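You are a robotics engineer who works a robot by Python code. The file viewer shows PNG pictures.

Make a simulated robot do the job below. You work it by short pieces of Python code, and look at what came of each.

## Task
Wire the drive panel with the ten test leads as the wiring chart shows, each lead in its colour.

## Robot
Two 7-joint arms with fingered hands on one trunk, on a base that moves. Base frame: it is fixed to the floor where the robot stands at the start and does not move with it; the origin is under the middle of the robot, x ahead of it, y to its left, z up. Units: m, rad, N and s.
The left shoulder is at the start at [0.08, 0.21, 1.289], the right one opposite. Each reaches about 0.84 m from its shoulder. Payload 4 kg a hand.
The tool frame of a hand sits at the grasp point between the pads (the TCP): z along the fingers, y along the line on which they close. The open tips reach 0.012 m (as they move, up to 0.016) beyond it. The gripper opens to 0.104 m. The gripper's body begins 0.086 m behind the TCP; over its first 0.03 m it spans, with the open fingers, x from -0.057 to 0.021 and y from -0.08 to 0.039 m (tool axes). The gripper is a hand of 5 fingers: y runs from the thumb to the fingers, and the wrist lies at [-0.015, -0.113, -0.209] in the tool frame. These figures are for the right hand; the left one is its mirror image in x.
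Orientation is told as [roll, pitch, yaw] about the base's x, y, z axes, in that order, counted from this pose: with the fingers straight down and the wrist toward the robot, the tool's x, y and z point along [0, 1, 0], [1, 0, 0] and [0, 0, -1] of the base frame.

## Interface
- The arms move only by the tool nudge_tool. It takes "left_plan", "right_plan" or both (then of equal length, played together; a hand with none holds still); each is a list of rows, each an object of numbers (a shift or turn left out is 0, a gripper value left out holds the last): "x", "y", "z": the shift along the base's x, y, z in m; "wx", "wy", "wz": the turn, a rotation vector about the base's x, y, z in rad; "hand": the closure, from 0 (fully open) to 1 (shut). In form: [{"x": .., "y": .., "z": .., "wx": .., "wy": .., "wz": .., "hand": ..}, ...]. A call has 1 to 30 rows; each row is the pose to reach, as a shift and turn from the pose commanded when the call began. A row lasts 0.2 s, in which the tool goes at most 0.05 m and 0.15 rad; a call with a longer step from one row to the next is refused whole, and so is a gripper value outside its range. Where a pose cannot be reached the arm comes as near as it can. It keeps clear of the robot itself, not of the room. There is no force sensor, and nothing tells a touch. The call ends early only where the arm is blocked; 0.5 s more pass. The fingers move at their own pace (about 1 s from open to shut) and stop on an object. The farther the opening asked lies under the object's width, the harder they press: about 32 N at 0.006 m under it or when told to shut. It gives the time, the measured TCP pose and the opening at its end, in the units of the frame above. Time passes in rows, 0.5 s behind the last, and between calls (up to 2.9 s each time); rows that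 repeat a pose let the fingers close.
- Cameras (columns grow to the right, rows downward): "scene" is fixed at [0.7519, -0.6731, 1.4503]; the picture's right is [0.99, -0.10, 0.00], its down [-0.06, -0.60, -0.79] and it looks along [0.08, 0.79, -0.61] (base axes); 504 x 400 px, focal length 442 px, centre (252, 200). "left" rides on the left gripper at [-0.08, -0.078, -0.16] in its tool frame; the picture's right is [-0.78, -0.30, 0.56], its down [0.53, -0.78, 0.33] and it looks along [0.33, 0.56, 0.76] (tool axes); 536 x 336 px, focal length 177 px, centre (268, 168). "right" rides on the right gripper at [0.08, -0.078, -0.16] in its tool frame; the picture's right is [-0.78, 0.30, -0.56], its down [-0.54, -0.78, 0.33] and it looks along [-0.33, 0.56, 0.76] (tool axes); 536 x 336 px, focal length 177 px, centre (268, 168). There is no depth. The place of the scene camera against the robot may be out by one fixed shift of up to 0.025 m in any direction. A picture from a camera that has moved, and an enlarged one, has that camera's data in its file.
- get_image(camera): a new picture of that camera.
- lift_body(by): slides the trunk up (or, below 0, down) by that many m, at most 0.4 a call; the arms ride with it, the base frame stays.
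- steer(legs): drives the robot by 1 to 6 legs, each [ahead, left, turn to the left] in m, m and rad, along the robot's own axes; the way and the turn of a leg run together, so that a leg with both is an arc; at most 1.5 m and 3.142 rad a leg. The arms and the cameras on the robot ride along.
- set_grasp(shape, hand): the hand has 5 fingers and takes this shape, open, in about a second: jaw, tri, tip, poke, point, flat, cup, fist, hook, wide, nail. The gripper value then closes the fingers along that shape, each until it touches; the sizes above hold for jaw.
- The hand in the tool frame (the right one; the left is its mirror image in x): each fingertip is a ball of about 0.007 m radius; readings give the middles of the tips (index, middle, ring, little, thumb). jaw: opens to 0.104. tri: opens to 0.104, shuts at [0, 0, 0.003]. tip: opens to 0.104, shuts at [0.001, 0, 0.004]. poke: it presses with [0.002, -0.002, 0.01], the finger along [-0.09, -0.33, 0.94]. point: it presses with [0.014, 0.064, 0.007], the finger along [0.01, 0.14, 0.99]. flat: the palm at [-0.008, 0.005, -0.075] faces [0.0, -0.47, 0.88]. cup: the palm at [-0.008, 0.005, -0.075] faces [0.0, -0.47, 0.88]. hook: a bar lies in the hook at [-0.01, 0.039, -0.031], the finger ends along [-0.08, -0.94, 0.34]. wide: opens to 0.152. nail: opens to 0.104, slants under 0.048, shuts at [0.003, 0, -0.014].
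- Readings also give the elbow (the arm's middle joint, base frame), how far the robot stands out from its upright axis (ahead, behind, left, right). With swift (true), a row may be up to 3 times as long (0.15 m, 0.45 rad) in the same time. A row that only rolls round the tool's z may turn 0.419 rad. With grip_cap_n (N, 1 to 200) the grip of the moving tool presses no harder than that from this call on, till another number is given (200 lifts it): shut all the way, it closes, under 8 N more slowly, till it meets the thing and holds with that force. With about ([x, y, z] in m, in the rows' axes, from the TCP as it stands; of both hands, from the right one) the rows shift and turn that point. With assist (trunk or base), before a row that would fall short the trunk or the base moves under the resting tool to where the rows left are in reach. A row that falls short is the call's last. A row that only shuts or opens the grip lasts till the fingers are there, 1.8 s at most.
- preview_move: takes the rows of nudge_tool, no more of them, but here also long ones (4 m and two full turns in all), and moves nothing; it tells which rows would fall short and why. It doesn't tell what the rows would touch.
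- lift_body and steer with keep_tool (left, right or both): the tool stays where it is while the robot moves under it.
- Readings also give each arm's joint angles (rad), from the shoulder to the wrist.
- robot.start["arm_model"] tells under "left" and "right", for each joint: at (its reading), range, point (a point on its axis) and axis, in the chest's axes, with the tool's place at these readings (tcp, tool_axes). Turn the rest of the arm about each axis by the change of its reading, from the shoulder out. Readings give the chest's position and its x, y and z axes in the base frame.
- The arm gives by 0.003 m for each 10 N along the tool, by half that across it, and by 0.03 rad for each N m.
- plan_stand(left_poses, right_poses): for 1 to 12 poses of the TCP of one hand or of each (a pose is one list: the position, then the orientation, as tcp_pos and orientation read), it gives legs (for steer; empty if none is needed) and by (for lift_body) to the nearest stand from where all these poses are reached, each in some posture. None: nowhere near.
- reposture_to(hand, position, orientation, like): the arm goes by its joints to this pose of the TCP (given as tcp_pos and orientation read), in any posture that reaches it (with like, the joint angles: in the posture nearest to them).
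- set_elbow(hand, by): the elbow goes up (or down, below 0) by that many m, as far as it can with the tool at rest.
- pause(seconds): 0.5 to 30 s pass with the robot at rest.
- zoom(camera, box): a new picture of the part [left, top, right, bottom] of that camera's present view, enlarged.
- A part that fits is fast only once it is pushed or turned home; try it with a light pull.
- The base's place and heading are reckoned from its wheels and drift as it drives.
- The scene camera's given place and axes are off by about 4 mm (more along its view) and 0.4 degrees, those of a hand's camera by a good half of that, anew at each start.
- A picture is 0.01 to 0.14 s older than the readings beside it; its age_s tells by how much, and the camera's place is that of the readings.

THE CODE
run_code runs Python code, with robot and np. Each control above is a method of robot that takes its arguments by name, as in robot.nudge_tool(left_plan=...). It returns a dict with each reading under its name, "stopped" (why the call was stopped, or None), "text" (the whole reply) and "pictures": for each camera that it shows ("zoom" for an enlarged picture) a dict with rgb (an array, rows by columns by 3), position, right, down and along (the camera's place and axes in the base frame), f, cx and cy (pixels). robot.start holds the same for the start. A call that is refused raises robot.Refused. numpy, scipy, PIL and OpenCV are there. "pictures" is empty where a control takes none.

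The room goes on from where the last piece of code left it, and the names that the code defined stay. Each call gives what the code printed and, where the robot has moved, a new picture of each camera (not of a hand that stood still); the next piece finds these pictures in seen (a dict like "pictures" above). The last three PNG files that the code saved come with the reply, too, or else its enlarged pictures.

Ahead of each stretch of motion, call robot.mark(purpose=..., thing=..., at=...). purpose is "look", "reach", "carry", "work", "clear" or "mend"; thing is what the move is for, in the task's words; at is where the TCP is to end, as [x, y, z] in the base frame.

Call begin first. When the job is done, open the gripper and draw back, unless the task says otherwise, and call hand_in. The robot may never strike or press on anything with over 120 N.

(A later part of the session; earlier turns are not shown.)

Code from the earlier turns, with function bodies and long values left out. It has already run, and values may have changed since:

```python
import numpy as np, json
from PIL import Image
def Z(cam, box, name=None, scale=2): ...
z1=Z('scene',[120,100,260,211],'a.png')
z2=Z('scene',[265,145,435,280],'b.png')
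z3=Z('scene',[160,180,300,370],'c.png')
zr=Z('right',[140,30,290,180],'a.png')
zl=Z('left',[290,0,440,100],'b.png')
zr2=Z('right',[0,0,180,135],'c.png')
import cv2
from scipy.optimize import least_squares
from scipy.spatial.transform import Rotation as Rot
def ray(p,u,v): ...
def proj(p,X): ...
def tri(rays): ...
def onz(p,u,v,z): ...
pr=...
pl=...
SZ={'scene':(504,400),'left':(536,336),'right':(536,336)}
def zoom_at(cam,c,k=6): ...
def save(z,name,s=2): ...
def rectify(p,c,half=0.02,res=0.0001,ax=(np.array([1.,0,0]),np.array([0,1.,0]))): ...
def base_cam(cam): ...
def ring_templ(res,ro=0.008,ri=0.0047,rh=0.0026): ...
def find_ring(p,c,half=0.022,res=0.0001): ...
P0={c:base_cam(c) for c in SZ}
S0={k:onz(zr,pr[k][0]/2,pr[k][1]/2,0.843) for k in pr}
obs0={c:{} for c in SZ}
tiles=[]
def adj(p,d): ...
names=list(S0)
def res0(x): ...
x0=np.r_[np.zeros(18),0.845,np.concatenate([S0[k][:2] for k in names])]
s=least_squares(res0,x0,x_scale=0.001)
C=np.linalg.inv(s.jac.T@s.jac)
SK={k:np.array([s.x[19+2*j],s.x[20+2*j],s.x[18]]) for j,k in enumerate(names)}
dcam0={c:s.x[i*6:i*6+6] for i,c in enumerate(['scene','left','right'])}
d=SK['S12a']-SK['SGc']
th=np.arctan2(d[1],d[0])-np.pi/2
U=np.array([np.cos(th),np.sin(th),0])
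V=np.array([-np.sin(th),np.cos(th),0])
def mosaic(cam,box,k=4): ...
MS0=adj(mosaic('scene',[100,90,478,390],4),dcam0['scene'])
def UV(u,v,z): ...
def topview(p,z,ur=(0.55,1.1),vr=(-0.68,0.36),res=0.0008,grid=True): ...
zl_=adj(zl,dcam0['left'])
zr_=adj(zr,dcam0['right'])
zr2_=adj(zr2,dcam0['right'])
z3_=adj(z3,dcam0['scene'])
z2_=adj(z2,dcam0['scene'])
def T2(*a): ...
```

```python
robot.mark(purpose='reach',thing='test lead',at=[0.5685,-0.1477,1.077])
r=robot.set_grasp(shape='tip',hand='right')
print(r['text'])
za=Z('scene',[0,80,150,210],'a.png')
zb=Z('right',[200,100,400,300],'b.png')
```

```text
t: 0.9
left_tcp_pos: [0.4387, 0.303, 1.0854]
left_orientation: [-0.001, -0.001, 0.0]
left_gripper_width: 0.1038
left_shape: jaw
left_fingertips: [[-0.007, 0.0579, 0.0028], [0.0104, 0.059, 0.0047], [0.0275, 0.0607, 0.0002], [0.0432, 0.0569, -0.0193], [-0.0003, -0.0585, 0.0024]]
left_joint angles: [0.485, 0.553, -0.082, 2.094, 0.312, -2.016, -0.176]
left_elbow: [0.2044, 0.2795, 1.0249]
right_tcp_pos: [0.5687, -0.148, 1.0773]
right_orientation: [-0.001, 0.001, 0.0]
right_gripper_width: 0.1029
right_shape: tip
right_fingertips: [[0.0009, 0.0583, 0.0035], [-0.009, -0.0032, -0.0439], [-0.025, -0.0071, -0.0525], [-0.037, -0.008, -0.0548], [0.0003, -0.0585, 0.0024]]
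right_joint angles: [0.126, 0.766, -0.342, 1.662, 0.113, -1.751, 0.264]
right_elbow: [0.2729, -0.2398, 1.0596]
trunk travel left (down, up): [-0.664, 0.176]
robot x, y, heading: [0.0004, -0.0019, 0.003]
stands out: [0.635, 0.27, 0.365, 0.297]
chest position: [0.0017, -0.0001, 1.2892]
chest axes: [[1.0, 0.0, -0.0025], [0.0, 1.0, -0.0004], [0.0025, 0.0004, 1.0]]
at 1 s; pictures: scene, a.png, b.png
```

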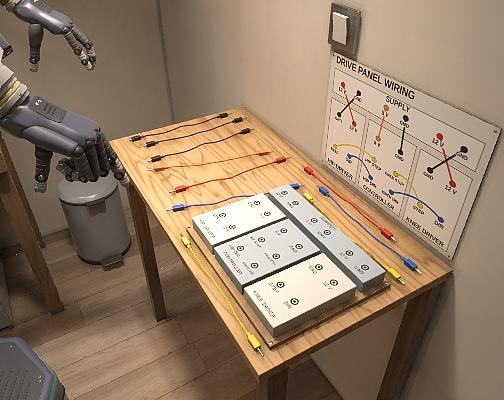

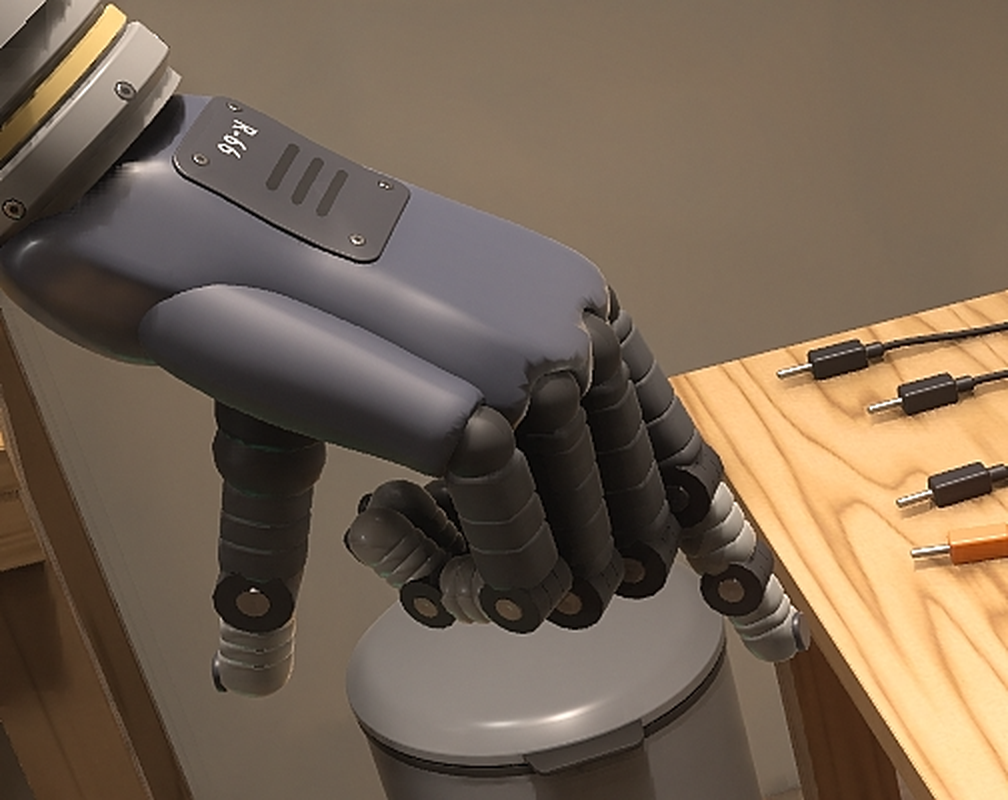

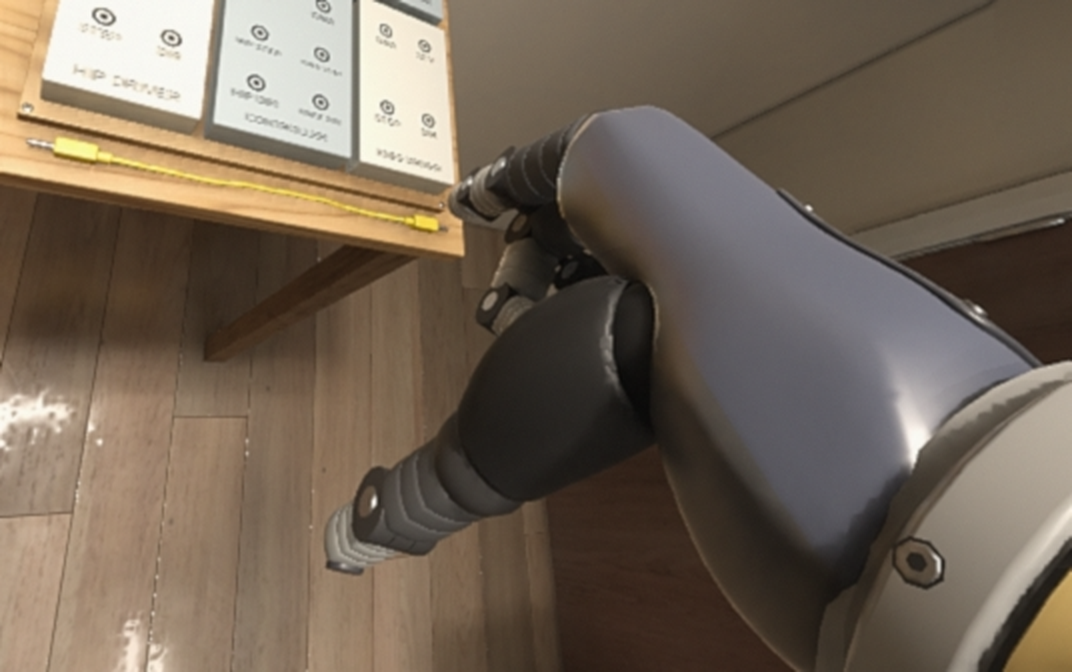

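```python
R0=np.array([[0,1,0],[1,0,0],[0,0,-1.]]).T
def Rof(o): return Rot.from_euler('xyz',o).as_matrix()@R0
def oof(R): return Rot.from_matrix(R@R0.T).as_euler('xyz')
last=r
def pose(h,r=None):
    r=r or last
    return np.array(r[h+'_tcp_pos']),Rof(r[h+'_orientation'])
p,R=pose('right'); za_=adj(za,dcam0['scene']); zb_=adj(zb,dcam0['right'])
def ontool(z,u,v,x):
    o,d=ray(z,u/2,v/2); o=R.T@(o-p); d=R.T@d; return (o+d*(x-o[0])/d[0]).round(4)
for n,u,v,x in [('thumbtip',256,665,0),('thumb IP',254,604,-0.009),('indextip',775,632,0.001),('index DIP',730,590,-0.006),('index PIP',682,498,-0.004),('little PIP',507,608,-0.052),('little PIP bottom',520,633,-0.051),('ring PIP',570,604,-0.037),('ring bottom',577,629,-0.036),('mid PIP',632,573,-0.02),('mid bottom',640,598,-0.019),('little DIP',425,605,-0.047),('little MCP',482,440,-0.048),('little tip',378,537,-0.037),('palm edge',440,475,-0.05),('palm edge2',150,360,-0.05),('thumb base',270,440,0)]:
    print(n,ontool(za_,u,v,x))
def T3(*a):
    X,e=tri([ray(q,u/2,v/2) for q,u,v in a]); return (R.T@(X-p)).round(4),np.round(e,4)
print(T3((za_,256,665),(zb_,348,540)))
print(T3((za_,775,632),(zb_,465,200)))
for n,t in enumerate(r['right_fingertips']):
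    X=p+R@np.array(t); print(n,proj(za_,X)*2,proj(zb_,X)*2)
print(R.T@(zb['position']-p))
zc=Z('scene',[30,125,140,195],'a.png')
zd=Z('right',[225,125,315,285],'b.png')
```

```text
thumbtip [ 0.     -0.0608 -0.0025]
thumb IP [-0.009  -0.0526 -0.0249]
indextip [ 0.001   0.0554 -0.0018]
index DIP [-0.006   0.0492 -0.0188]
index PIP [-0.004   0.0428 -0.0426]
little PIP [-0.052   0.0155 -0.0481]
little PIP bottom [-0.051   0.0163 -0.0411]
ring PIP [-0.037   0.0234 -0.0382]
ring bottom [-0.036   0.0231 -0.0311]
mid PIP [-0.02    0.0327 -0.0341]
mid bottom [-0.019   0.0328 -0.0267]
little DIP [-0.047  -0.0023 -0.0468]
little MCP [-0.048   0.0185 -0.0856]
little tip [-0.037  -0.0112 -0.0577]
palm edge [-0.05    0.0093 -0.0794]
palm edge2 [-0.05   -0.0375 -0.1084]
thumb base [ 0.     -0.0414 -0.0609]
(array([ 0.0026, -0.0624, -0.0006]), array([0.0004, 0.0004]))
(array([ 0.0029,  0.0549, -0.0004]), array([0.0001, 0.0001]))
0 [791.60381435 649.97285287] [465.13055782 199.66097696]
1 [462.49707885 517.98217973] [539.65317937 327.94277973]
2 [417.82553266 525.66574863] [603.65193759 363.5836906 ]
3 [397.74881529 547.93908891] [640.91267954 386.13954922]
4 [273.2898307 680.786463 ] [355.27416808 525.3639342 ]
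[ 0.08054214 -0.07905786 -0.15790164]
at 1 s; pictures: a.png, b.png
```

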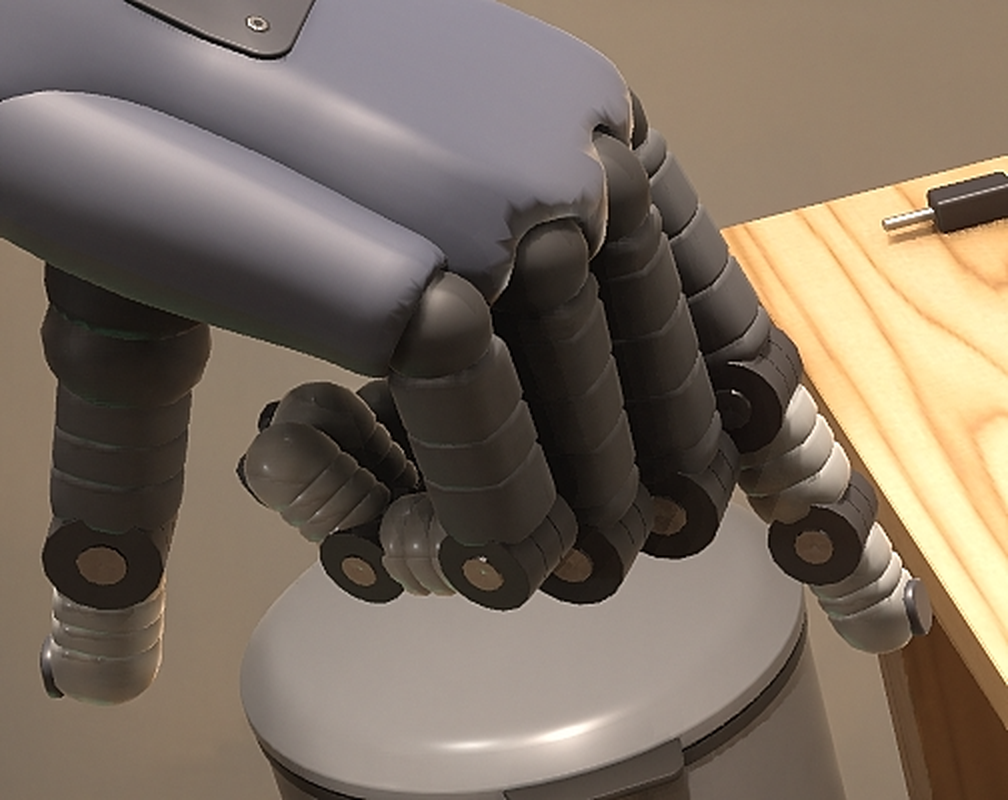

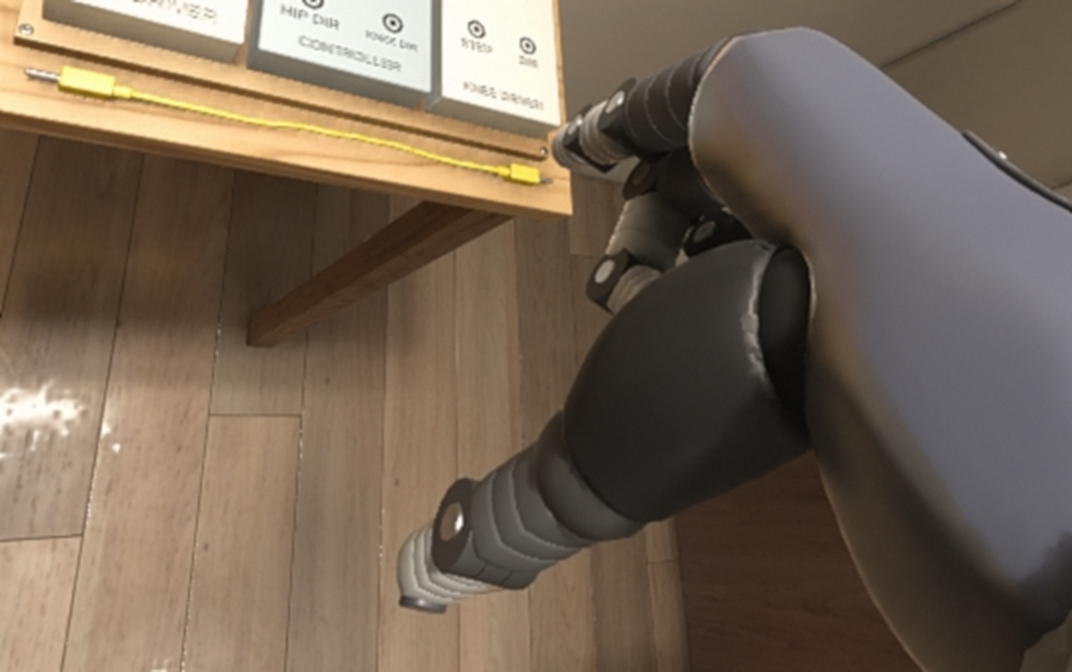

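```python
AM=robot.start['arm_model']
def fk(h,q,full=False):
    m=AM[h]; Rm=np.eye(3); t=np.zeros(3); pts=[];axs=[]
    for i in range(7):
        a=np.array(m['axis'][i]); a=a/np.linalg.norm(a); c=np.array(m['point'][i])
        pts.append(Rm@c+t); axs.append(Rm@a)
        K=np.array([[0,-a[2],a[1]],[a[2],0,-a[0]],[-a[1],a[0],0]]); dq=q[i]-m['at'][i]
        Ri=np.eye(3)+np.sin(dq)*K+(1-np.cos(dq))*K@K
        t=Rm@(c-Ri@c)+t; Rm=Rm@Ri
    P=Rm@np.array(m['tcp'])+t; Rt=Rm@np.array(m['tool_axes']).T
    return (P,Rt,np.array(pts),np.array(axs)) if full else (P,Rt)
LIM={h:np.array(AM[h]['range']) for h in AM}
def ik(h,P,Rt,q0,it=60):
    q=np.array(q0,float); lo,hi=LIM[h].T; mid=(lo+hi)/2; half=(hi-lo)/2
    for i in range(it):
        p_,R_,pts,axs=fk(h,q,True)
        e=np.r_[P-p_,0.3*Rot.from_matrix(Rt@R_.T).as_rotvec()]
        J=np.vstack([np.cross(axs,p_-pts).T,0.3*axs.T])
        Ji=J.T@np.linalg.inv(J@J.T+1e-4*np.eye(6))
        x=(q-mid)/half
        dq=Ji@e+(np.eye(7)-Ji@J)@(-0.15*x**3)*(i<it-8)
        n=np.abs(dq).max(); 
        if n>0.4: dq*=0.4/n
        q=np.clip(q+dq,lo,hi)
    return q,np.linalg.norm(e),np.minimum(q-lo,hi-q).min(),pts[3]
DN=np.array([0,0,-1.])
AL=np.radians(37)
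def az(a): a=np.radians(a); return np.cos(a)*U+np.sin(a)*V
def Rpick(h,pv,al=None):
    al=AL if al is None else al
    s=1 if h=='right' else -1
    z=np.sin(al)*pv+np.cos(al)*DN; x=s*(np.cos(al)*pv-np.sin(al)*DN)
    return np.stack([x,np.cross(z,x),z],1)
def Rins(h,hv,al=None):
    al=AL if al is None else al
    s=1 if h=='right' else -1
    z=np.sin(al)*DN+np.cos(al)*hv; x=s*(np.cos(al)*DN-np.sin(al)*hv)
    return np.stack([x,np.cross(z,x),z],1)
def test(stand,h,P,Rt):
    u,v,hd,zc=stand
    Rb=Rot.from_euler('z',th+np.radians(hd)).as_matrix(); c=UV(u,v,zc)
    q,e,m,el=ik(h,Rb.T@(P-c),Rb.T@Rt,AM[h]['at'])
    return q,e,m,el
cases=[]
for n,(u,v,a) in dict(red2=(1.0,-0.19,75),blue2=(0.978,-0.28,90),yel2=(0.93,-0.28,110),yel1=(0.622,-0.277,65),blue1n=(0.655,-0.165,165),red1n=(0.7,-0.12,140)).items(): cases.append((n,'right',UV(u,v,0.813),Rpick('right',az(a))))
for n,(u,v,a) in dict(bk1=(0.955,0.19,0),bk2=(0.98,0.135,0),bk3=(0.965,0.07,0),org=(0.945,-0.06,-12),red1=(0.965,-0.115,0),blue1=(0.935,-0.23,-20)).items(): cases.append((n,'left',UV(u,v,0.813),Rpick('left',az(a))))
for k in ['S12a','SGc','HS','KD']:
    for a in (-90,-45,0): cases.append((k+str(a),'right',SK[k]+[0,0,0.02],Rins('right',az(a))))
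    for a in (-30,0,45): cases.append((k+str(a),'left',SK[k]+[0,0,0.02],Rins('left',az(a))))
for stand in [(0.30,-0.25,0,1.29),(0.33,-0.22,0,1.35)]:
    print(stand)
    for n,h,P,Rt in cases:
        q,e,m,el=test(stand,h,P,Rt); print('  ',n,h,q.round(2),round(e,4),round(m,2),el.round(2))
```

```text
(0.3, -0.25, 0, 1.29)
   red2 right [-0.33  0.97 -0.18  0.06  0.5  -0.17  0.53] 0.0 0.03 [ 0.3  -0.14 -0.18]
   blue2 right [-0.08  0.82 -0.05  0.34  0.95 -0.56 -0.32] 0.0 0.31 [ 0.28 -0.2  -0.22]
   yel2 right [-0.02  0.85 -0.02  0.29  1.03 -0.87 -0.68] 0.0 0.25 [ 0.29 -0.21 -0.21]
   yel1 right [ 0.19 -0.65 -0.46  1.78 -0.43 -0.33  1.06] 0.0 0.51 [-0.12 -0.18 -0.23]
   blue1n right [-0.04  0.5  -0.62  0.92  1.19 -1.33 -0.77] 0.0 0.67 [ 0.21 -0.22 -0.27]
   red1n right [-0.15  0.41 -0.47  1.01  1.05 -1.01 -0.44] 0.0 0.97 [ 0.18 -0.2  -0.28]
   bk1 left [ 0.12  0.65  0.37  0.64 -1.   -0.62  1.94] 0.0 0.61 [ 0.24  0.22 -0.25]
   bk2 left [ 0.05  0.71  0.25  0.54 -1.06 -0.71  2.15] 0.0 0.5 [ 0.26  0.21 -0.24]
   bk3 left [-0.11  0.62  0.25  0.68 -1.03 -0.84  2.2 ] 0.0 0.65 [ 0.23  0.19 -0.25]
   org left [-0.33  0.5   0.17  0.85 -0.94 -0.91  2.18] 0.0 0.82 [ 0.2   0.17 -0.27]
   red1 left [-0.4   0.81  0.02  0.36 -0.99 -1.11  2.62] 0.0 0.32 [ 0.26  0.13 -0.22]
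   blue1 left [-0.58  0.67  0.03  0.59 -0.96 -1.02  2.42] 0.0 0.56 [ 0.22  0.12 -0.25]
   S12a-90 right [-0.68  0.98 -0.61  0.2  -0.54 -1.41  0.82] 0.0 0.16 [ 0.27 -0.07 -0.18]
   S12a-45 right [-0.17  0.39 -0.69  1.19 -0.74 -0.9   0.09] 0.0 1.11 [ 0.18 -0.21 -0.28]
   S12a0 right [ 0.54  0.36 -1.08  1.32  0.83 -0.5  -1.74] 0.0 1.25 [ 0.15 -0.28 -0.28]
   S12a-30 left [ 0.22  0.52 -0.61  1.    1.35 -1.01 -2.54] 0.0 0.47 [ 0.21  0.25 -0.27]
   S12a0 left [ 0.28  0.34 -0.84  1.28  0.71 -0.5  -1.67] 0.0 1.24 [ 0.16  0.25 -0.29]
   S12a45 left [-0.33  0.45 -0.62  1.09 -0.76 -0.94  0.16] 0.0 1.06 [ 0.19  0.18 -0.28]
   SGc-90 right [ 0.12  0.41 -0.52  1.13 -0.86 -1.17  0.29] 0.0 0.84 [ 0.18 -0.23 -0.28]
   SGc-45 right [ 0.61  0.1  -0.51  1.46  0.18 -0.49 -1.3 ] 0.0 1.1 [ 0.08 -0.23 -0.3 ]
   SGc0 right [ 0.86  0.4  -0.54  1.15  1.25 -1.15 -2.56] 0.0 0.44 [ 0.13 -0.29 -0.28]
   SGc-30 left [-0.65  1.02 -0.04  0.09  1.38 -0.55 -2.78] 0.0 0.06 [ 0.27  0.06 -0.17]
   SGc0 left [-0.73  0.93 -0.72  0.33 -0.32 -0.22 -0.13] 0.0 0.29 [ 0.26  0.07 -0.19]
   SGc45 left [-1.28  1.36 -0.77  0.03 -0.49 -0.7   0.78] 0.1729 0.0 [ 0.2  -0.04 -0.11]
   HS-90 right [-0.84  0.47 -0.28  1.01 -0.89 -1.8   0.67] 0.0 0.21 [ 0.16 -0.13 -0.28]
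   HS-45 right [-0.06 -0.07 -0.88  1.59 -1.05 -1.04  0.13] 0.0 0.97 [ 0.05 -0.23 -0.3 ]
   HS0 right [-0.49 -0.29  0.06  1.78  0.6  -0.52 -1.83] 0.0 0.79 [-0.01 -0.26 -0.28]
   HS-30 left [-0.03 -0.06 -0.15  1.6   1.02 -1.15 -2.5 ] 0.0 0.5 [ 0.04  0.21 -0.3 ]
   HS0 left [-0.49 -0.23 -0.06  1.74  0.39 -0.48 -1.61] 0.0 0.83 [ 0.    0.25 -0.29]
   HS45 left [-0.29  0.08 -0.82  1.5  -0.97 -1.19  0.23] 0.0 0.82 [ 0.09  0.22 -0.3 ]
   KD-90 right [ 0.44 -0.18 -0.66  1.67 -1.14 -1.08  0.19] 0.0 0.9 [ 0.01 -0.19 -0.29]
   KD-45 right [-0.13 -0.47  0.25  1.87  0.3  -0.35 -1.36] 0.0 0.68 [-0.07 -0.23 -0.26]
   KD0 right [ 0.49 -0.07  0.3   1.61  1.09 -1.54 -2.73] 0.0 0.28 [ 0.05 -0.19 -0.3 ]
   KD-30 left [-0.33  0.61 -1.07  1.04  0.74 -0.33 -1.37] 0.0 1.01 [ 0.24  0.17 -0.25]
   KD0 left [-0.68  0.6  -0.87  0.98 -0.51 -0.68  0.03] 0.0 0.94 [ 0.21  0.12 -0.25]
   KD45 left [-1.37  1.16 -0.76  0.03 -0.42 -1.09  0.79] 0.1693 0.0 [ 0.13 -0.06 -0.12]
(0.33, -0.22, 0, 1.35)
   red2 right [-0.29  0.91  0.31  0.03  1.31 -0.08 -0.8 ] 0.0456 0.0 [ 0.29 -0.14 -0.2 ]
   blue2 right [-0.04  0.79  0.11  0.17  1.12 -0.53 -0.73] 0.0 0.13 [ 0.28 -0.2  -0.22]
   yel2 right [ 0.04  0.87  0.11  0.03  1.09 -0.81 -1.01] 0.0035 0.0 [ 0.29 -0.22 -0.21]
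   yel1 right [ 0.16 -0.67 -0.3   1.59 -0.05 -0.09  0.7 ] 0.0 0.48 [-0.12 -0.19 -0.22]
   blue1n right [-0.    0.39 -0.58  0.84  1.16 -1.29 -0.95] 0.0 0.72 [ 0.18 -0.22 -0.28]
   red1n right [-0.1   0.3  -0.46  0.93  1.11 -0.96 -0.65] 0.0 0.9 [ 0.15 -0.21 -0.29]
   bk1 left [ 0.12  0.56  0.25  0.56 -1.14 -0.58  2.25] 0.0 0.52 [ 0.22  0.22 -0.26]
   bk2 left [ 0.05  0.64  0.09  0.42 -1.14 -0.68  2.45] 0.0 0.38 [ 0.24  0.22 -0.25]
   bk3 left [-0.12  0.57  0.1   0.54 -1.09 -0.82  2.49] 0.0 0.51 [ 0.22  0.19 -0.26]
   org left [-0.35  0.48  0.04  0.67 -1.02 -0.89  2.47] 0.0 0.53 [ 0.19  0.17 -0.28]
   red1 left [-0.52  0.99 -0.35  0.03 -0.74 -0.95  3.  ] 0.0111 0.0 [ 0.28  0.11 -0.2 ]
   blue1 left [-0.63  0.78 -0.27  0.2  -0.86 -0.97  2.79] 0.0 0.17 [ 0.24  0.1  -0.23]
   S12a-90 right [-0.65  0.83 -0.6   0.26 -0.6  -1.38  0.91] 0.0 0.23 [ 0.25 -0.09 -0.21]
   S12a-45 right [-0.08  0.24 -0.72  1.15 -0.92 -0.76  0.24] 0.0 1.11 [ 0.14 -0.22 -0.29]
   S12a0 right [ 0.54  0.16 -0.84  1.23  1.07 -0.53 -2.27] 0.0 0.73 [ 0.1  -0.24 -0.3 ]
   S12a-30 left [ 0.08  0.44 -0.5   0.89  1.37 -0.9  -2.7 ] 0.0 0.31 [ 0.19  0.23 -0.28]
   S12a0 left [ 0.23  0.3  -0.94  1.13  0.68 -0.28 -1.63] 0.0 1.09 [ 0.15  0.24 -0.29]
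   S12a45 left [-0.45  0.48 -0.69  0.87 -0.85 -0.94  0.46] 0.0 0.83 [ 0.2   0.17 -0.27]
   SGc-90 right [ 0.24  0.3  -0.57  1.06 -0.96 -1.02  0.42] 0.0 0.98 [ 0.15 -0.24 -0.29]
   SGc-45 right [ 0.59  0.02 -0.33  1.33  0.62 -0.35 -1.84] 0.0 1.16 [ 0.06 -0.21 -0.3 ]
   SGc0 right [ 0.88  0.37 -0.41  0.97  1.28 -1.2  -2.82] 0.0 0.18 [ 0.13 -0.28 -0.29]
   SGc-30 left [-0.99  1.01 -1.38  0.03  0.01  0.69  0.07] 0.0934 0.0 [ 0.26  0.05 -0.17]
   SGc0 left [-1.06  1.01 -1.28  0.03 -1.46 -0.11  1.77] 0.1642 0.0 [ 0.22  0.   -0.16]
   SGc45 left [-1.41  1.34 -0.73  0.03 -0.43 -0.66  0.83] 0.2547 0.0 [ 0.16 -0.05 -0.12]
   HS-90 right [-0.76  0.36 -0.43  0.98 -0.83 -1.75  0.84] 0.0 0.26 [ 0.15 -0.16 -0.29]
   HS-45 right [-0.05 -0.25 -0.74  1.49 -1.3  -0.81  0.31] 0.0 0.9 [-0.01 -0.23 -0.29]
   HS0 right [-1.04 -0.45  0.38  1.64  0.8  -0.19 -1.82] 0.0 0.7 [-0.   -0.33 -0.26]
   HS-30 left [-0.3  -0.12 -0.03  1.45  1.11 -0.92 -2.63] 0.0 0.37 [ 0.03  0.23 -0.3 ]
   HS0 left [-0.56 -0.23 -0.15  1.54  0.12 -0.24 -1.32] 0.0 0.92 [ 0.    0.26 -0.29]
   HS45 left [-0.45  0.16 -0.88  1.24 -0.98 -1.25  0.52] 0.0 0.75 [ 0.12  0.21 -0.3 ]
   KD-90 right [ 0.38 -0.29 -0.44  1.55 -1.27 -0.86  0.36] 0.0 0.86 [-0.02 -0.18 -0.28]
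   KD-45 right [-0.43 -0.58  0.43  1.67  0.41 -0.09 -1.31] 0.0 0.58 [-0.09 -0.28 -0.24]
   KD0 right [ 0.5  -0.04  0.45  1.38  1.07 -1.58 -2.98] 0.0 0.03 [ 0.06 -0.19 -0.3 ]
   KD-30 left [-0.52  0.67 -1.19  0.76  0.46 -0.09 -0.9 ] 0.0 0.73 [ 0.24  0.13 -0.24]
   KD0 left [-0.9   0.69 -0.95  0.62 -0.68 -0.62  0.46] 0.0 0.59 [ 0.2   0.08 -0.24]
   KD45 left [-1.65  1.27 -0.77  0.03 -0.32 -0.89  0.94] 0.2489 0.0 [ 0.09 -0.06 -0.13]
at 1 s; pictures: none, as the robot has not moved
```

```python
from scipy.spatial import ConvexHull
from scipy.ndimage import map_coordinates, gaussian_filter
DIM=dict(L=0.028,w=0.006,pin=0.018,pr=0.002,bl=0.010,br=0.0035,rr=0.0015)
def fib(n):
    i=np.arange(n)+.5; ph=np.arccos(1-2*i/n); t=np.pi*(1+5**.5)*i
    return np.stack([np.cos(t)*np.sin(ph),np.sin(t)*np.sin(ph),np.cos(ph)],1)
SPH=fib(80)
def parts(D):
    rr=D['rr']
    cs=np.array([[a,b,c] for a in (-D['L']+rr,-rr) for b in (-D['w']+rr,D['w']-rr) for c in (-D['w']+rr,D['w']-rr)])
    body=(cs[:,None]+rr*SPH[None]).reshape(-1,3)
    t=np.linspace(0,2*np.pi,36,endpoint=False); cir=np.stack([0*t,np.cos(t),np.sin(t)],1)
    ex=np.array([1.,0,0])
    pin=np.vstack([cir*D['pr'],cir*D['pr']+ex*(D['pin']-0.0008),cir*(D['pr']-0.0008)+ex*D['pin']])
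    boot=np.vstack([cir*D['br']-ex*D['L'],cir*D['br']*0.9-ex*(D['L']+D['bl'])])
    return [body,pin,boot]
def contour(z,P,Rp,D,step=3.0,use=(0,1,2)):
    PT=parts(D); hulls=[]
    for pt in PT:
        uv=proj(z,P+pt@Rp.T); hv=ConvexHull(uv).vertices; hulls.append((uv[hv],hv))
    cam=Rp.T@(z['position']-P)
    out=[]
    for k,(uv,hv) in enumerate(hulls):
        if k not in use: continue
        nx=np.roll(uv,-1,0); seg=np.linalg.norm(nx-uv,axis=1); cum=np.r_[0,np.cumsum(seg)]
        for s_ in np.arange(0,cum[-1],step*(0.6 if k==1 else 1)):
            i=min(np.searchsorted(cum,s_,side='right')-1,len(uv)-1); f=(s_-cum[i])/max(seg[i],1e-9)
            q=uv[i]*(1-f)+nx[i]*f; d=(nx[i]-uv[i])/max(seg[i],1e-9); n=np.array([d[1],-d[0]])
            loc=PT[k][hv[i]]*(1-f)+PT[k][hv[(i+1)%len(hv)]]*f
            ok=True
            for j,(uj,_) in enumerate(hulls):
                if j==k: continue
                if k==1 and j==0 and cam[0]>0 and loc[0]>0.001: continue
                if cv2.pointPolygonTest(uj.astype(np.float32),(float(q[0]),float(q[1])),True)>-1.5: ok=False
            if k==2 and loc[0]<-D['L']-D['bl']+0.0005: ok=False
            if ok: out.append((k,hv[i],hv[(i+1)%len(hv)],f,q,n))
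    return out,hulls
def gradimg(z):
    if '_g' not in z:
        im=z['rgb'].astype(np.float32); z['_g']=np.stack([gaussian_filter(im[...,c],0.8) for c in range(3)],-1)
    return z['_g']
def edgesearch(z,q,n,rng):
    G=gradimg(z); s_=np.arange(-rng-1,rng+1.01,0.5)
    pts=q[:,None]+s_[None,:,None]*n[:,None]-0.5
    val=np.stack([map_coordinates(G[...,c],[pts[...,1],pts[...,0]],order=1,mode='nearest') for c in range(3)],-1)
    g=np.linalg.norm(val[:,4:]-val[:,:-4],axis=-1); ss=s_[2:-2]
    w=g*np.exp(-0.5*(ss/(rng*0.8))**2)
    j=np.clip(w.argmax(1),1,len(ss)-2); i=np.arange(len(q))
    a,b,c=g[i,j-1],g[i,j],g[i,j+1]; den=a-2*b+c; off=np.where(den<-1e-6,0.5*(a-c)/np.where(den<-1e-6,den,-1),0).clip(-1,1)
    return ss[j]+0.5*off,b
def fitplug(views,P,Rp,sig=(0.003,0.003,0.003,0.2,0.2,0.2),dims=(),rngs=(8,6,4,3,2),use=(0,1,2),D=None,occ=None,pw=1.0):
    # sig: priors in the plug's own axes (shift, turn)
    D=dict(D or DIM); P0_,R0_=np.array(P),np.array(Rp); x=np.zeros(6+len(dims)); sig=np.array(sig); D0=dict(D)
    def st(x):
        Dd=dict(D0)
        for i,k in enumerate(dims): Dd[k]=D0[k]+x[6+i]
        return P0_+R0_@x[:3],R0_@Rot.from_rotvec(x[3:6]).as_matrix(),Dd
    for rng in rngs:
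        P,Rp,D=st(x); data=[]
        for vi,z in enumerate(views):
            c,_=contour(z,P,Rp,D,use=use)
            H,W=z['rgb'].shape[:2]
            c=[a for a in c if 2<a[4][0]<W-2 and 2<a[4][1]<H-2 and not (occ and occ(z,a[4]))]
            if not c: continue
            q=np.array([a[4] for a in c]); n=np.array([a[5] for a in c])
            d,g=edgesearch(z,q,n,rng); w=np.clip(g/50,0,1)*np.array([pw if a[0]==1 else 1 for a in c])
            data.append((z,c,q+d[:,None]*n,n,w))
        def f(x):
            P,Rp,D=st(x); PT=parts(D); off=np.cumsum([0]+[len(a) for a in PT]); A=np.vstack(PT); r=[x[:6]/sig*2]
            for z,c,tq,n,w in data:
                i0=np.array([off[a[0]]+a[1] for a in c]); i1=np.array([off[a[0]]+a[2] for a in c]); ff=np.array([a[3] for a in c])[:,None]
                u0=proj(z,P+A[i0]@Rp.T);u1=proj(z,P+A[i1]@Rp.T)
                e=((u0*(1-ff)+u1*ff-tq)*n).sum(1); k=max(rng/4,0.6)
                r.append(w*np.sign(e)*k*np.sqrt(np.log1p((e/k)**2)))
            return np.concatenate(r)
        s=least_squares(f,x,x_scale=np.r_[[1e-3]*3,[0.03]*3,[1e-3]*len(dims)],max_nfev=15); x=s.x
    P,Rp,D=st(x)
    return P,Rp,D,np.sqrt(np.mean(s.fun[6:]**2))
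def overlay(z,P,Rp,s=2,D=None,crop=None,extra=()):
    im=np.array(Image.fromarray(z['rgb']).resize((int(z['rgb'].shape[1]*s),int(z['rgb'].shape[0]*s)),Image.LANCZOS))
    if P is not None:
        _,hulls=contour(z,P,Rp,D or DIM)
        for uv,_ in hulls: cv2.polylines(im,[np.round((uv*s-0.5)*16).astype(np.int32)],True,(0,255,0),1,cv2.LINE_AA,4)
    for X in extra:
        u=proj(z,X)*s-0.5; cv2.drawMarker(im,(int(round(u[0])),int(round(u[1]))),(255,0,255),cv2.MARKER_CROSS,12,1)
    if crop:
        c=proj(z,P-Rp[:,0]*0.007 if P is not None else extra[0])*s
        im=cv2.getRectSubPix(im,(crop,crop),(float(round(c[0]))-0.5*(1-crop%2),float(round(c[1]))-0.5*(1-crop%2)))
    return im
def Rflat(a):
    e=az(a); return np.stack([e,np.cross([0,0,1.],e),[0,0,1.]],1)
# first guess from the top view: pin tip (u,v), azimuth
g0={'bk1n':(0.646,0.192,180),'bk1f':(0.981,0.191,0),'bk2n':(0.671,0.140,180),'bk2f':(1.006,0.141,0),'bk3n':(0.656,0.058,183),'bk3f':(0.991,0.070,2),
'orn':(0.648,0.019,168),'orf':(0.972,-0.066,-14),'r1n':(0.659,-0.099,178),'r1f':(0.993,-0.114,-2),'b1n':(0.627,-0.158,168),'b1f':(0.953,-0.236,-12),
'r2l':(0.998,-0.162,90),'r2r':(0.997,-0.499,-90),'b2l':(0.977,-0.252,90),'b2r':(0.973,-0.589,-91),'y2l':(0.93,-0.255,90),'y2r':(0.926,-0.592,-91),'y1l':(0.623,-0.249,90),'y1r':(0.622,-0.587,-90)}
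ZT=0.8055
PL={};ZS={}
for k,(u,v,a) in g0.items():
    P=UV(u,v,ZT+0.006)-az(a)*0.018
    ZS[k]=adj(zoom_at('scene',proj(adj(P0['scene'],dcam0['scene']),P),6),dcam0['scene']); PL[k]=(P,Rflat(a))
ims=[overlay(ZS[k],*PL[k],s=1.5,crop=260) for k in g0]
Image.fromarray(np.vstack([np.hstack(ims[i:i+5]) for i in range(0,20,5)])).save('a.png')
```

```text
at 1 s; pictures: a.png
```

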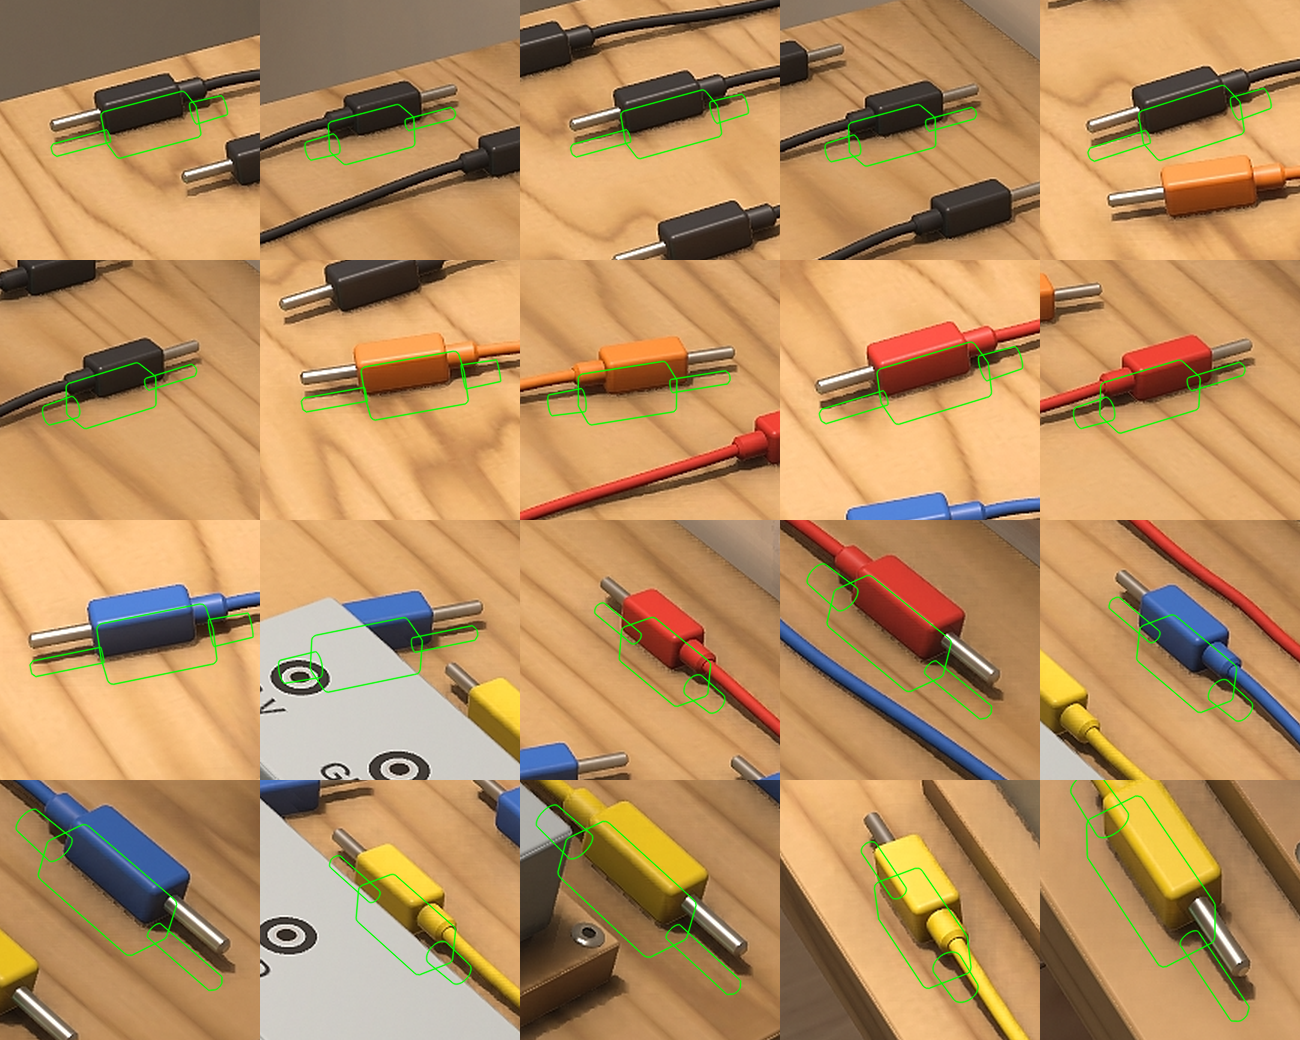

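```python
tips=[(52,126),(456,90),(571,126),(977,89),(1089,127),(199,346),(302,378),(734,353),(818,387),(1251,345),(30,640),(482,607),(604,581),(996,678),(1119,575),(226,946),(336,832),(743,949),(869,816),(1243,970)]
PL2={}
for i,k in enumerate(g0):
    z=ZS[k];P,Rp=PL[k]; c=proj(z,P-Rp[:,0]*0.007)
    uv=c+(np.array(tips[i])-np.array([130+260*(i%5),130+260*(i//5)]))/1.5
    X=onz(z,uv[0],uv[1],ZT+0.006); PL2[k]=(X-Rp[:,0]*0.018,Rp)
flat=(0.003,0.003,1e-5,1e-3,1e-3,0.1)
for k in ['b1n','r1n','y1r','b2r','r2r','orn']:
    P,Rp,D,e=fitplug([ZS[k]],*PL2[k],sig=flat,dims=('L','w','pin','pr','br'))
    print(k,{a:round(b*1000,2) for a,b in D.items()},round(e,2))
```

```text
b1n {'L': np.float64(27.25), 'w': np.float64(6.2), 'pin': np.float64(15.11), 'pr': np.float64(0.5), 'bl': 10.0, 'br': np.float64(3.14), 'rr': 1.5} 0.49
r1n {'L': np.float64(29.97), 'w': np.float64(6.09), 'pin': np.float64(14.55), 'pr': np.float64(-0.04), 'bl': 10.0, 'br': np.float64(1.11), 'rr': 1.5} 0.51
y1r {'L': np.float64(24.94), 'w': np.float64(6.07), 'pin': np.float64(14.46), 'pr': np.float64(0.52), 'bl': 10.0, 'br': np.float64(2.95), 'rr': 1.5} 0.44
b2r {'L': np.float64(26.88), 'w': np.float64(5.81), 'pin': np.float64(14.38), 'pr': np.float64(0.51), 'bl': 10.0, 'br': np.float64(4.11), 'rr': 1.5} 0.34
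r2r {'L': np.float64(29.69), 'w': np.float64(5.84), 'pin': np.float64(14.23), 'pr': np.float64(0.51), 'bl': 10.0, 'br': np.float64(4.13), 'rr': 1.5} 0.34
orn {'L': np.float64(33.39), 'w': np.float64(6.0), 'pin': np.float64(16.28), 'pr': np.float64(-0.03), 'bl': 10.0, 'br': np.float64(0.67), 'rr': 1.5} 0.39
at 1 s; pictures: none, as the robot has not moved
```

```python
def gradimg(z):
    if '_g' not in z:
        im=z['rgb'].astype(np.float32); im=np.stack([gaussian_filter(im[...,c],0.7) for c in range(3)],-1)
        s_=im.sum(-1,keepdims=True)+45; ch=(im+15)/s_
        z['_g']=np.concatenate([ch*500,0.25*im.mean(-1,keepdims=True)],-1)
    return z['_g']
def edgesearch(z,q,n,rng):
    G=gradimg(z); s_=np.arange(-rng-1,rng+1.01,0.5)
    pts=q[:,None]+s_[None,:,None]*n[:,None]-0.5
    val=np.stack([map_coordinates(G[...,c],[pts[...,1],pts[...,0]],order=1,mode='nearest') for c in range(G.shape[-1])],-1)
    g=np.linalg.norm(val[:,4:]-val[:,:-4],axis=-1); ss=s_[2:-2]
    w=np.sqrt(g)*np.exp(-0.5*((ss-0.15*rng)/(rng*1.0))**2)
    j=np.clip(w.argmax(1),1,len(ss)-2); i=np.arange(len(q))
    a,b,c=g[i,j-1],g[i,j],g[i,j+1]; den=a-2*b+c; off=np.where(den<-1e-6,0.5*(a-c)/np.where(den<-1e-6,den,-1),0).clip(-1,1)
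    return ss[j]+0.5*off,b*2
for z in ZS.values(): z.pop('_g',None)
ims=[]
DIM.update(L=0.026)
for k in ['b1n','r1n','y1r','b2r','r2r','orn']:
    P,Rp,D,e=fitplug([ZS[k]],*PL2[k],sig=flat,dims=('L','w','pin','pr','br'),rngs=(5,4,3,3,2))
    print(k,{a:round(float(b)*1000,2) for a,b in D.items()},round(e,2)); ims.append(overlay(ZS[k],P,Rp,s=2.5,D=D,crop=440))
Image.fromarray(np.vstack([np.hstack(ims[i:i+3]) for i in (0,3)])).save('a.png')
```

```text
b1n {'L': 30.5, 'w': 5.63, 'pin': 15.85, 'pr': 1.76, 'bl': 10.0, 'br': 1.73, 'rr': 1.5} 0.28
r1n {'L': 25.08, 'w': 5.7, 'pin': 15.62, 'pr': 1.35, 'bl': 10.0, 'br': 3.36, 'rr': 1.5} 0.27
y1r {'L': 24.96, 'w': 5.79, 'pin': 16.33, 'pr': 2.03, 'bl': 10.0, 'br': 3.72, 'rr': 1.5} 0.2
b2r {'L': 25.15, 'w': 5.64, 'pin': 15.59, 'pr': 1.45, 'bl': 10.0, 'br': 3.49, 'rr': 1.5} 0.34
r2r {'L': 25.29, 'w': 5.72, 'pin': 15.57, 'pr': 1.52, 'bl': 10.0, 'br': 3.57, 'rr': 1.5} 0.31
orn {'L': 25.25, 'w': 5.83, 'pin': 15.29, 'pr': 1.3, 'bl': 10.0, 'br': 2.74, 'rr': 1.5} 0.27
at 1 s; pictures: a.png
```

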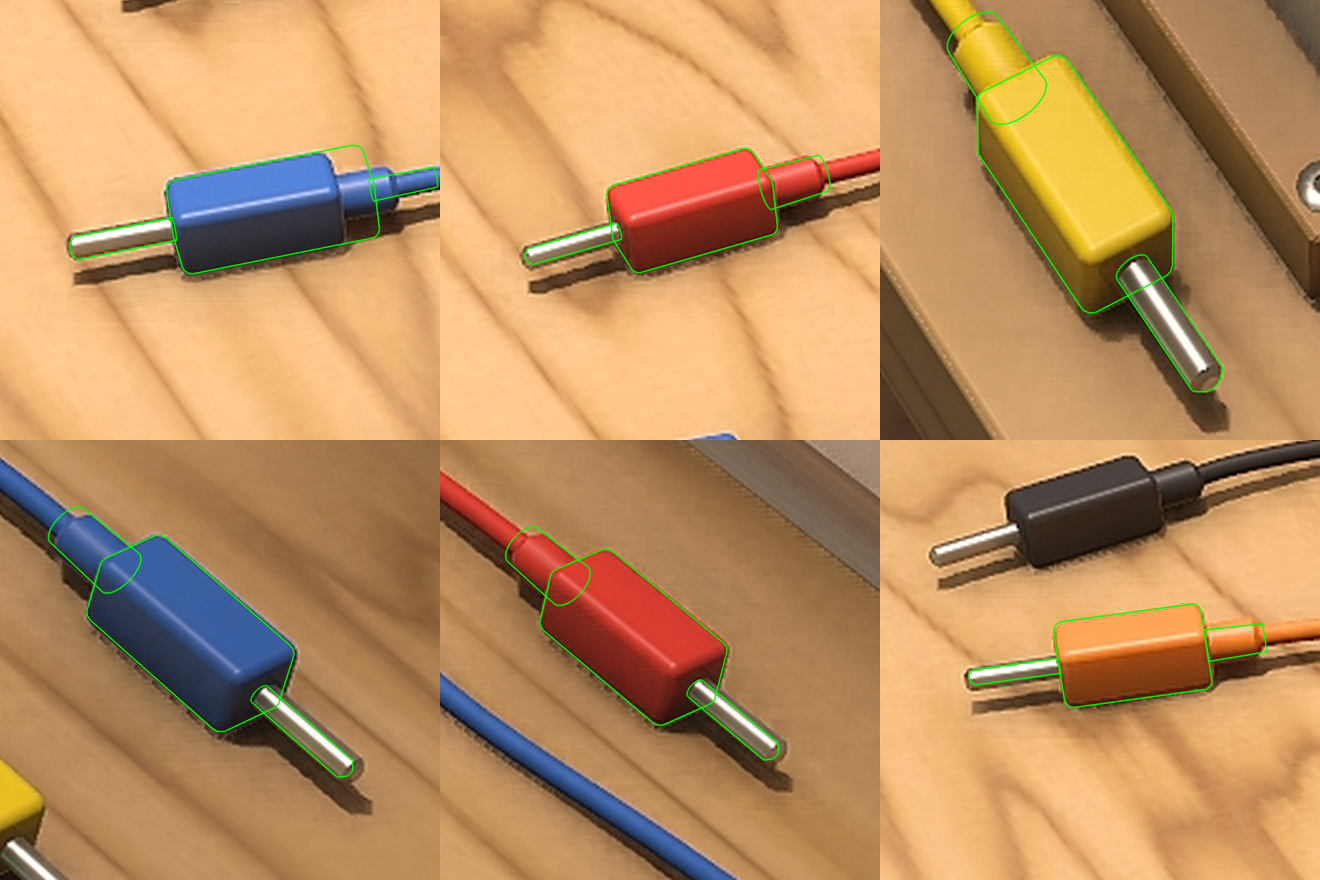

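```python
DIM.update(L=0.0252,w=0.0058,pin=0.016,pr=0.0018,bl=0.009,br=0.0034)
ims=[]
def uvz(X): return np.round([X@U,X@V,X[2]],4)
def azof(e): return np.degrees(np.arctan2(e@V,e@U))
for k in g0:
    P,Rp=PL2[k]; P=P+Rp[:,0]*0.002
    P,Rp,D,e=fitplug([ZS[k]],P,Rp,sig=flat,rngs=(5,4,3,3,2))
    PL[k]=(P,Rp); print(k,uvz(P-Rp[:,0]*0.0125),round(azof(Rp[:,0]),1),round(e,2)); ims.append(overlay(ZS[k],P,Rp,s=1.5,crop=260))
Image.fromarray(np.vstack([np.hstack(ims[i:i+5]) for i in range(0,20,5)])).save('a.png')
Image.fromarray(topview(MS0,0.846,ur=(0.6,0.95),vr=(-0.6,-0.2),res=0.0005)).save('b.png')
zc1=adj(zoom_at('scene',(322,155),6),dcam0['scene']); zc2=adj(zoom_at('right',(172,28),6),dcam0['right']); zc3=adj(zoom_at('left',(272,70),6),dcam0['left'])
Image.fromarray(np.hstack([zc1['rgb'][:336],zc2['rgb'],zc3['rgb']])).save('c.png')
```

```text
bk1n [0.6794 0.2059 0.8115] 178.9 0.33
bk1f [0.9605 0.2057 0.8115] 1.4 0.35
bk2n [0.7047 0.1541 0.8115] 179.0 0.31
bk2f [0.9862 0.1551 0.8115] 1.4 0.38
bk3n [0.6897 0.0728 0.8115] -179.1 0.31
bk3f [0.9708 0.0818 0.8115] 3.7 0.34
orn [0.6799 0.025  0.8115] 166.4 0.31
orf [ 0.9534 -0.0472  0.8115] -15.9 0.29
r1n [ 0.6915 -0.0877  0.8115] 178.3 0.28
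r1f [ 0.9739 -0.1024  0.8115] -3.7 0.28
b1n [ 0.6586 -0.154   0.8115] 167.6 0.35
b1f [ 0.9332 -0.2203  0.8115] -14.2 0.25
r2l [ 1.0073 -0.1802  0.8115] 90.7 0.35
r2r [ 1.0074 -0.4626  0.8115] -90.7 0.38
b2l [ 0.9859 -0.2713  0.8115] 90.3 0.45
b2r [ 0.9829 -0.5535  0.8115] -91.3 0.43
y2l [ 0.9376 -0.2736  0.8115] 90.9 0.52
y2r [ 0.9353 -0.5565  0.8115] -91.0 0.31
y1l [ 0.6276 -0.268   0.8115] 90.5 0.34
y1r [ 0.627  -0.5507  0.8115] -90.6 0.38
at 1 s; pictures: a.png, b.png, c.png
```

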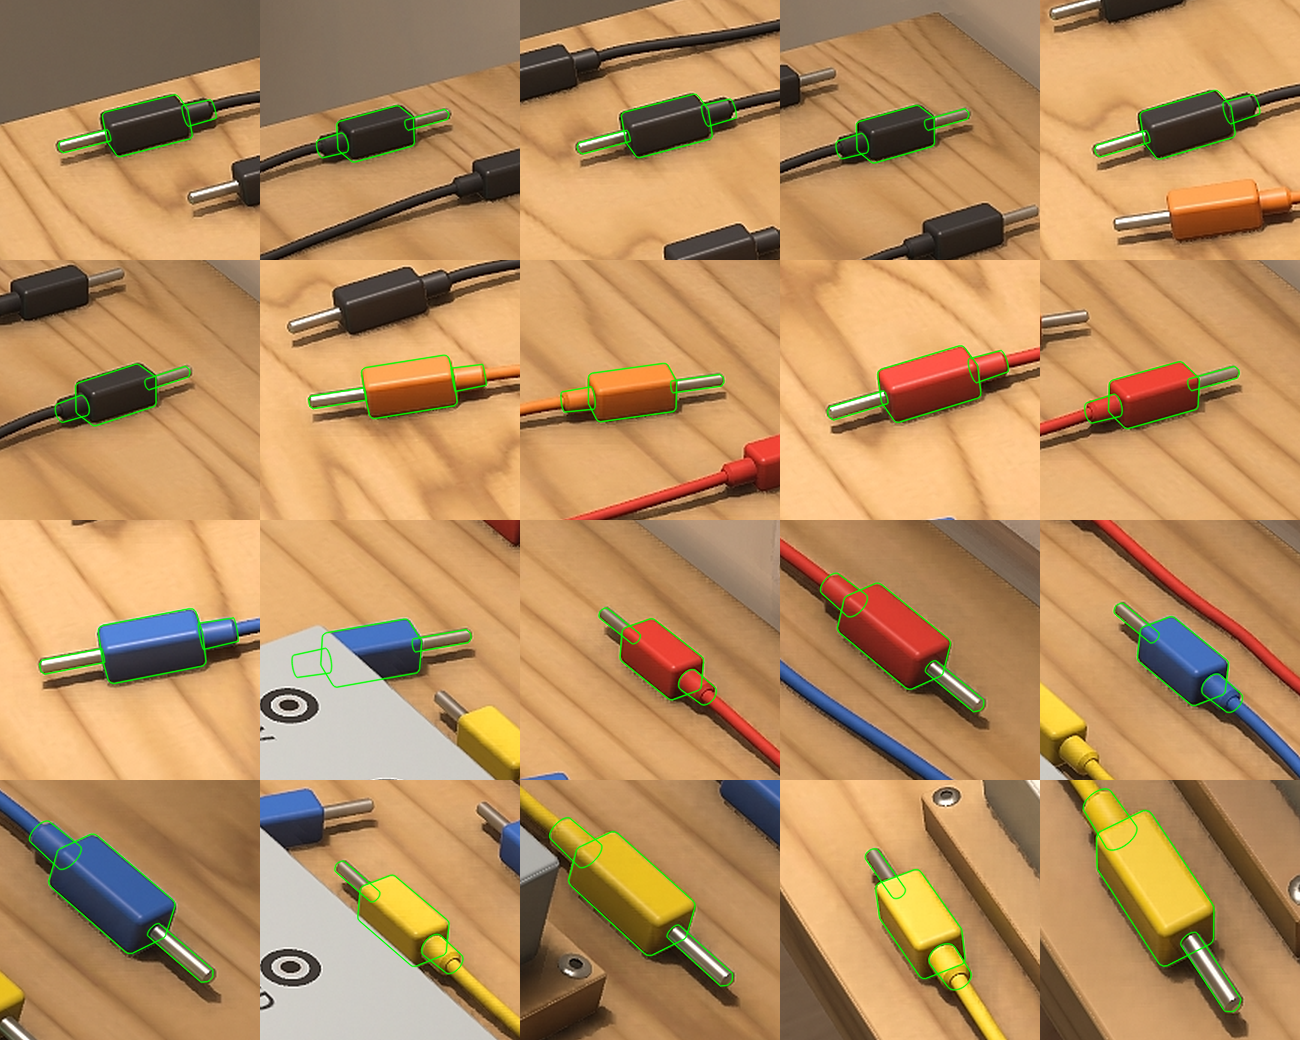

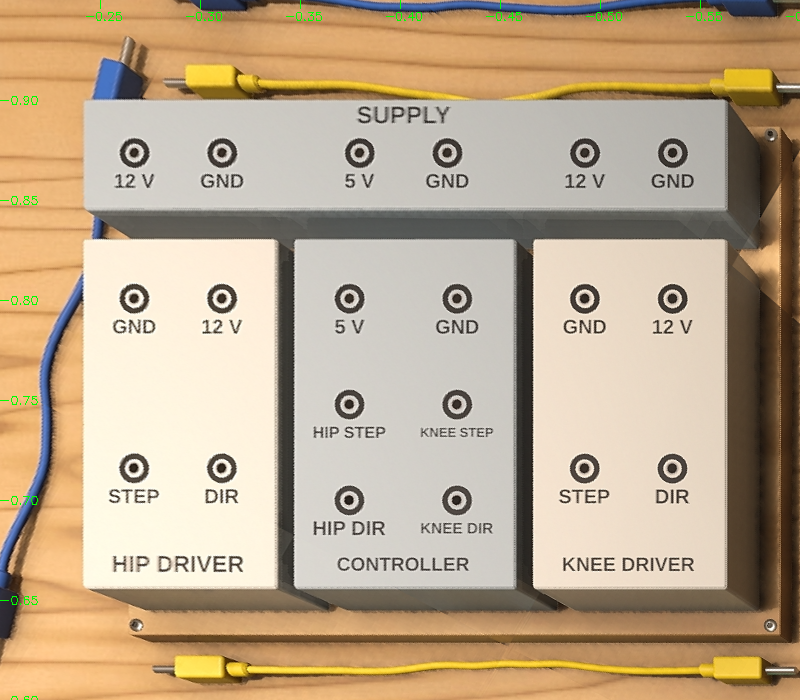

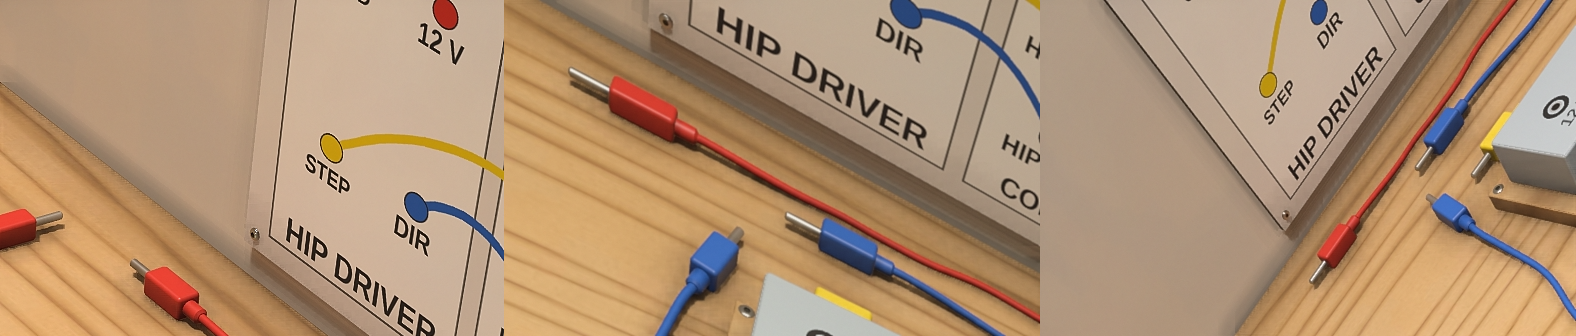

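```python
def T1(*a):
    X,e=tri([ray(p,u,v) for p,u,v in a]); return uvz(X),np.round(e,4)
print('screw',T1((zc1,255,235),(zc2,666-504,21),(zc3,1287-1040,216)))
print('DIR',T1((zc1,416,207),(zc2,906-504,12),(zc3,1319-1040,12)))
print('table back edge',uvz(onz(zc1,0,82,ZT)),uvz(onz(zc1,250,283,ZT)))
MC=adj(mosaic('scene',[320,45,504,270],4),dcam0['scene'])
im,g=rectify(MC,UV(1.05,-0.39,1.0),half=0.21,res=0.0004,ax=(-V,DN))
Image.fromarray(im[100:950]).save('a.png')
```

```text
screw (array([ 1.0505, -0.18  ,  0.8271]), array([0.0002, 0.0008, 0.0006]))
DIR (array([ 1.0505, -0.2733,  0.8911]), array([0.0003, 0.0004, 0.0002]))
table back edge [1.0507 0.02   0.8055] [ 1.0471 -0.1841  0.8055]
at 1 s; pictures: a.png
```

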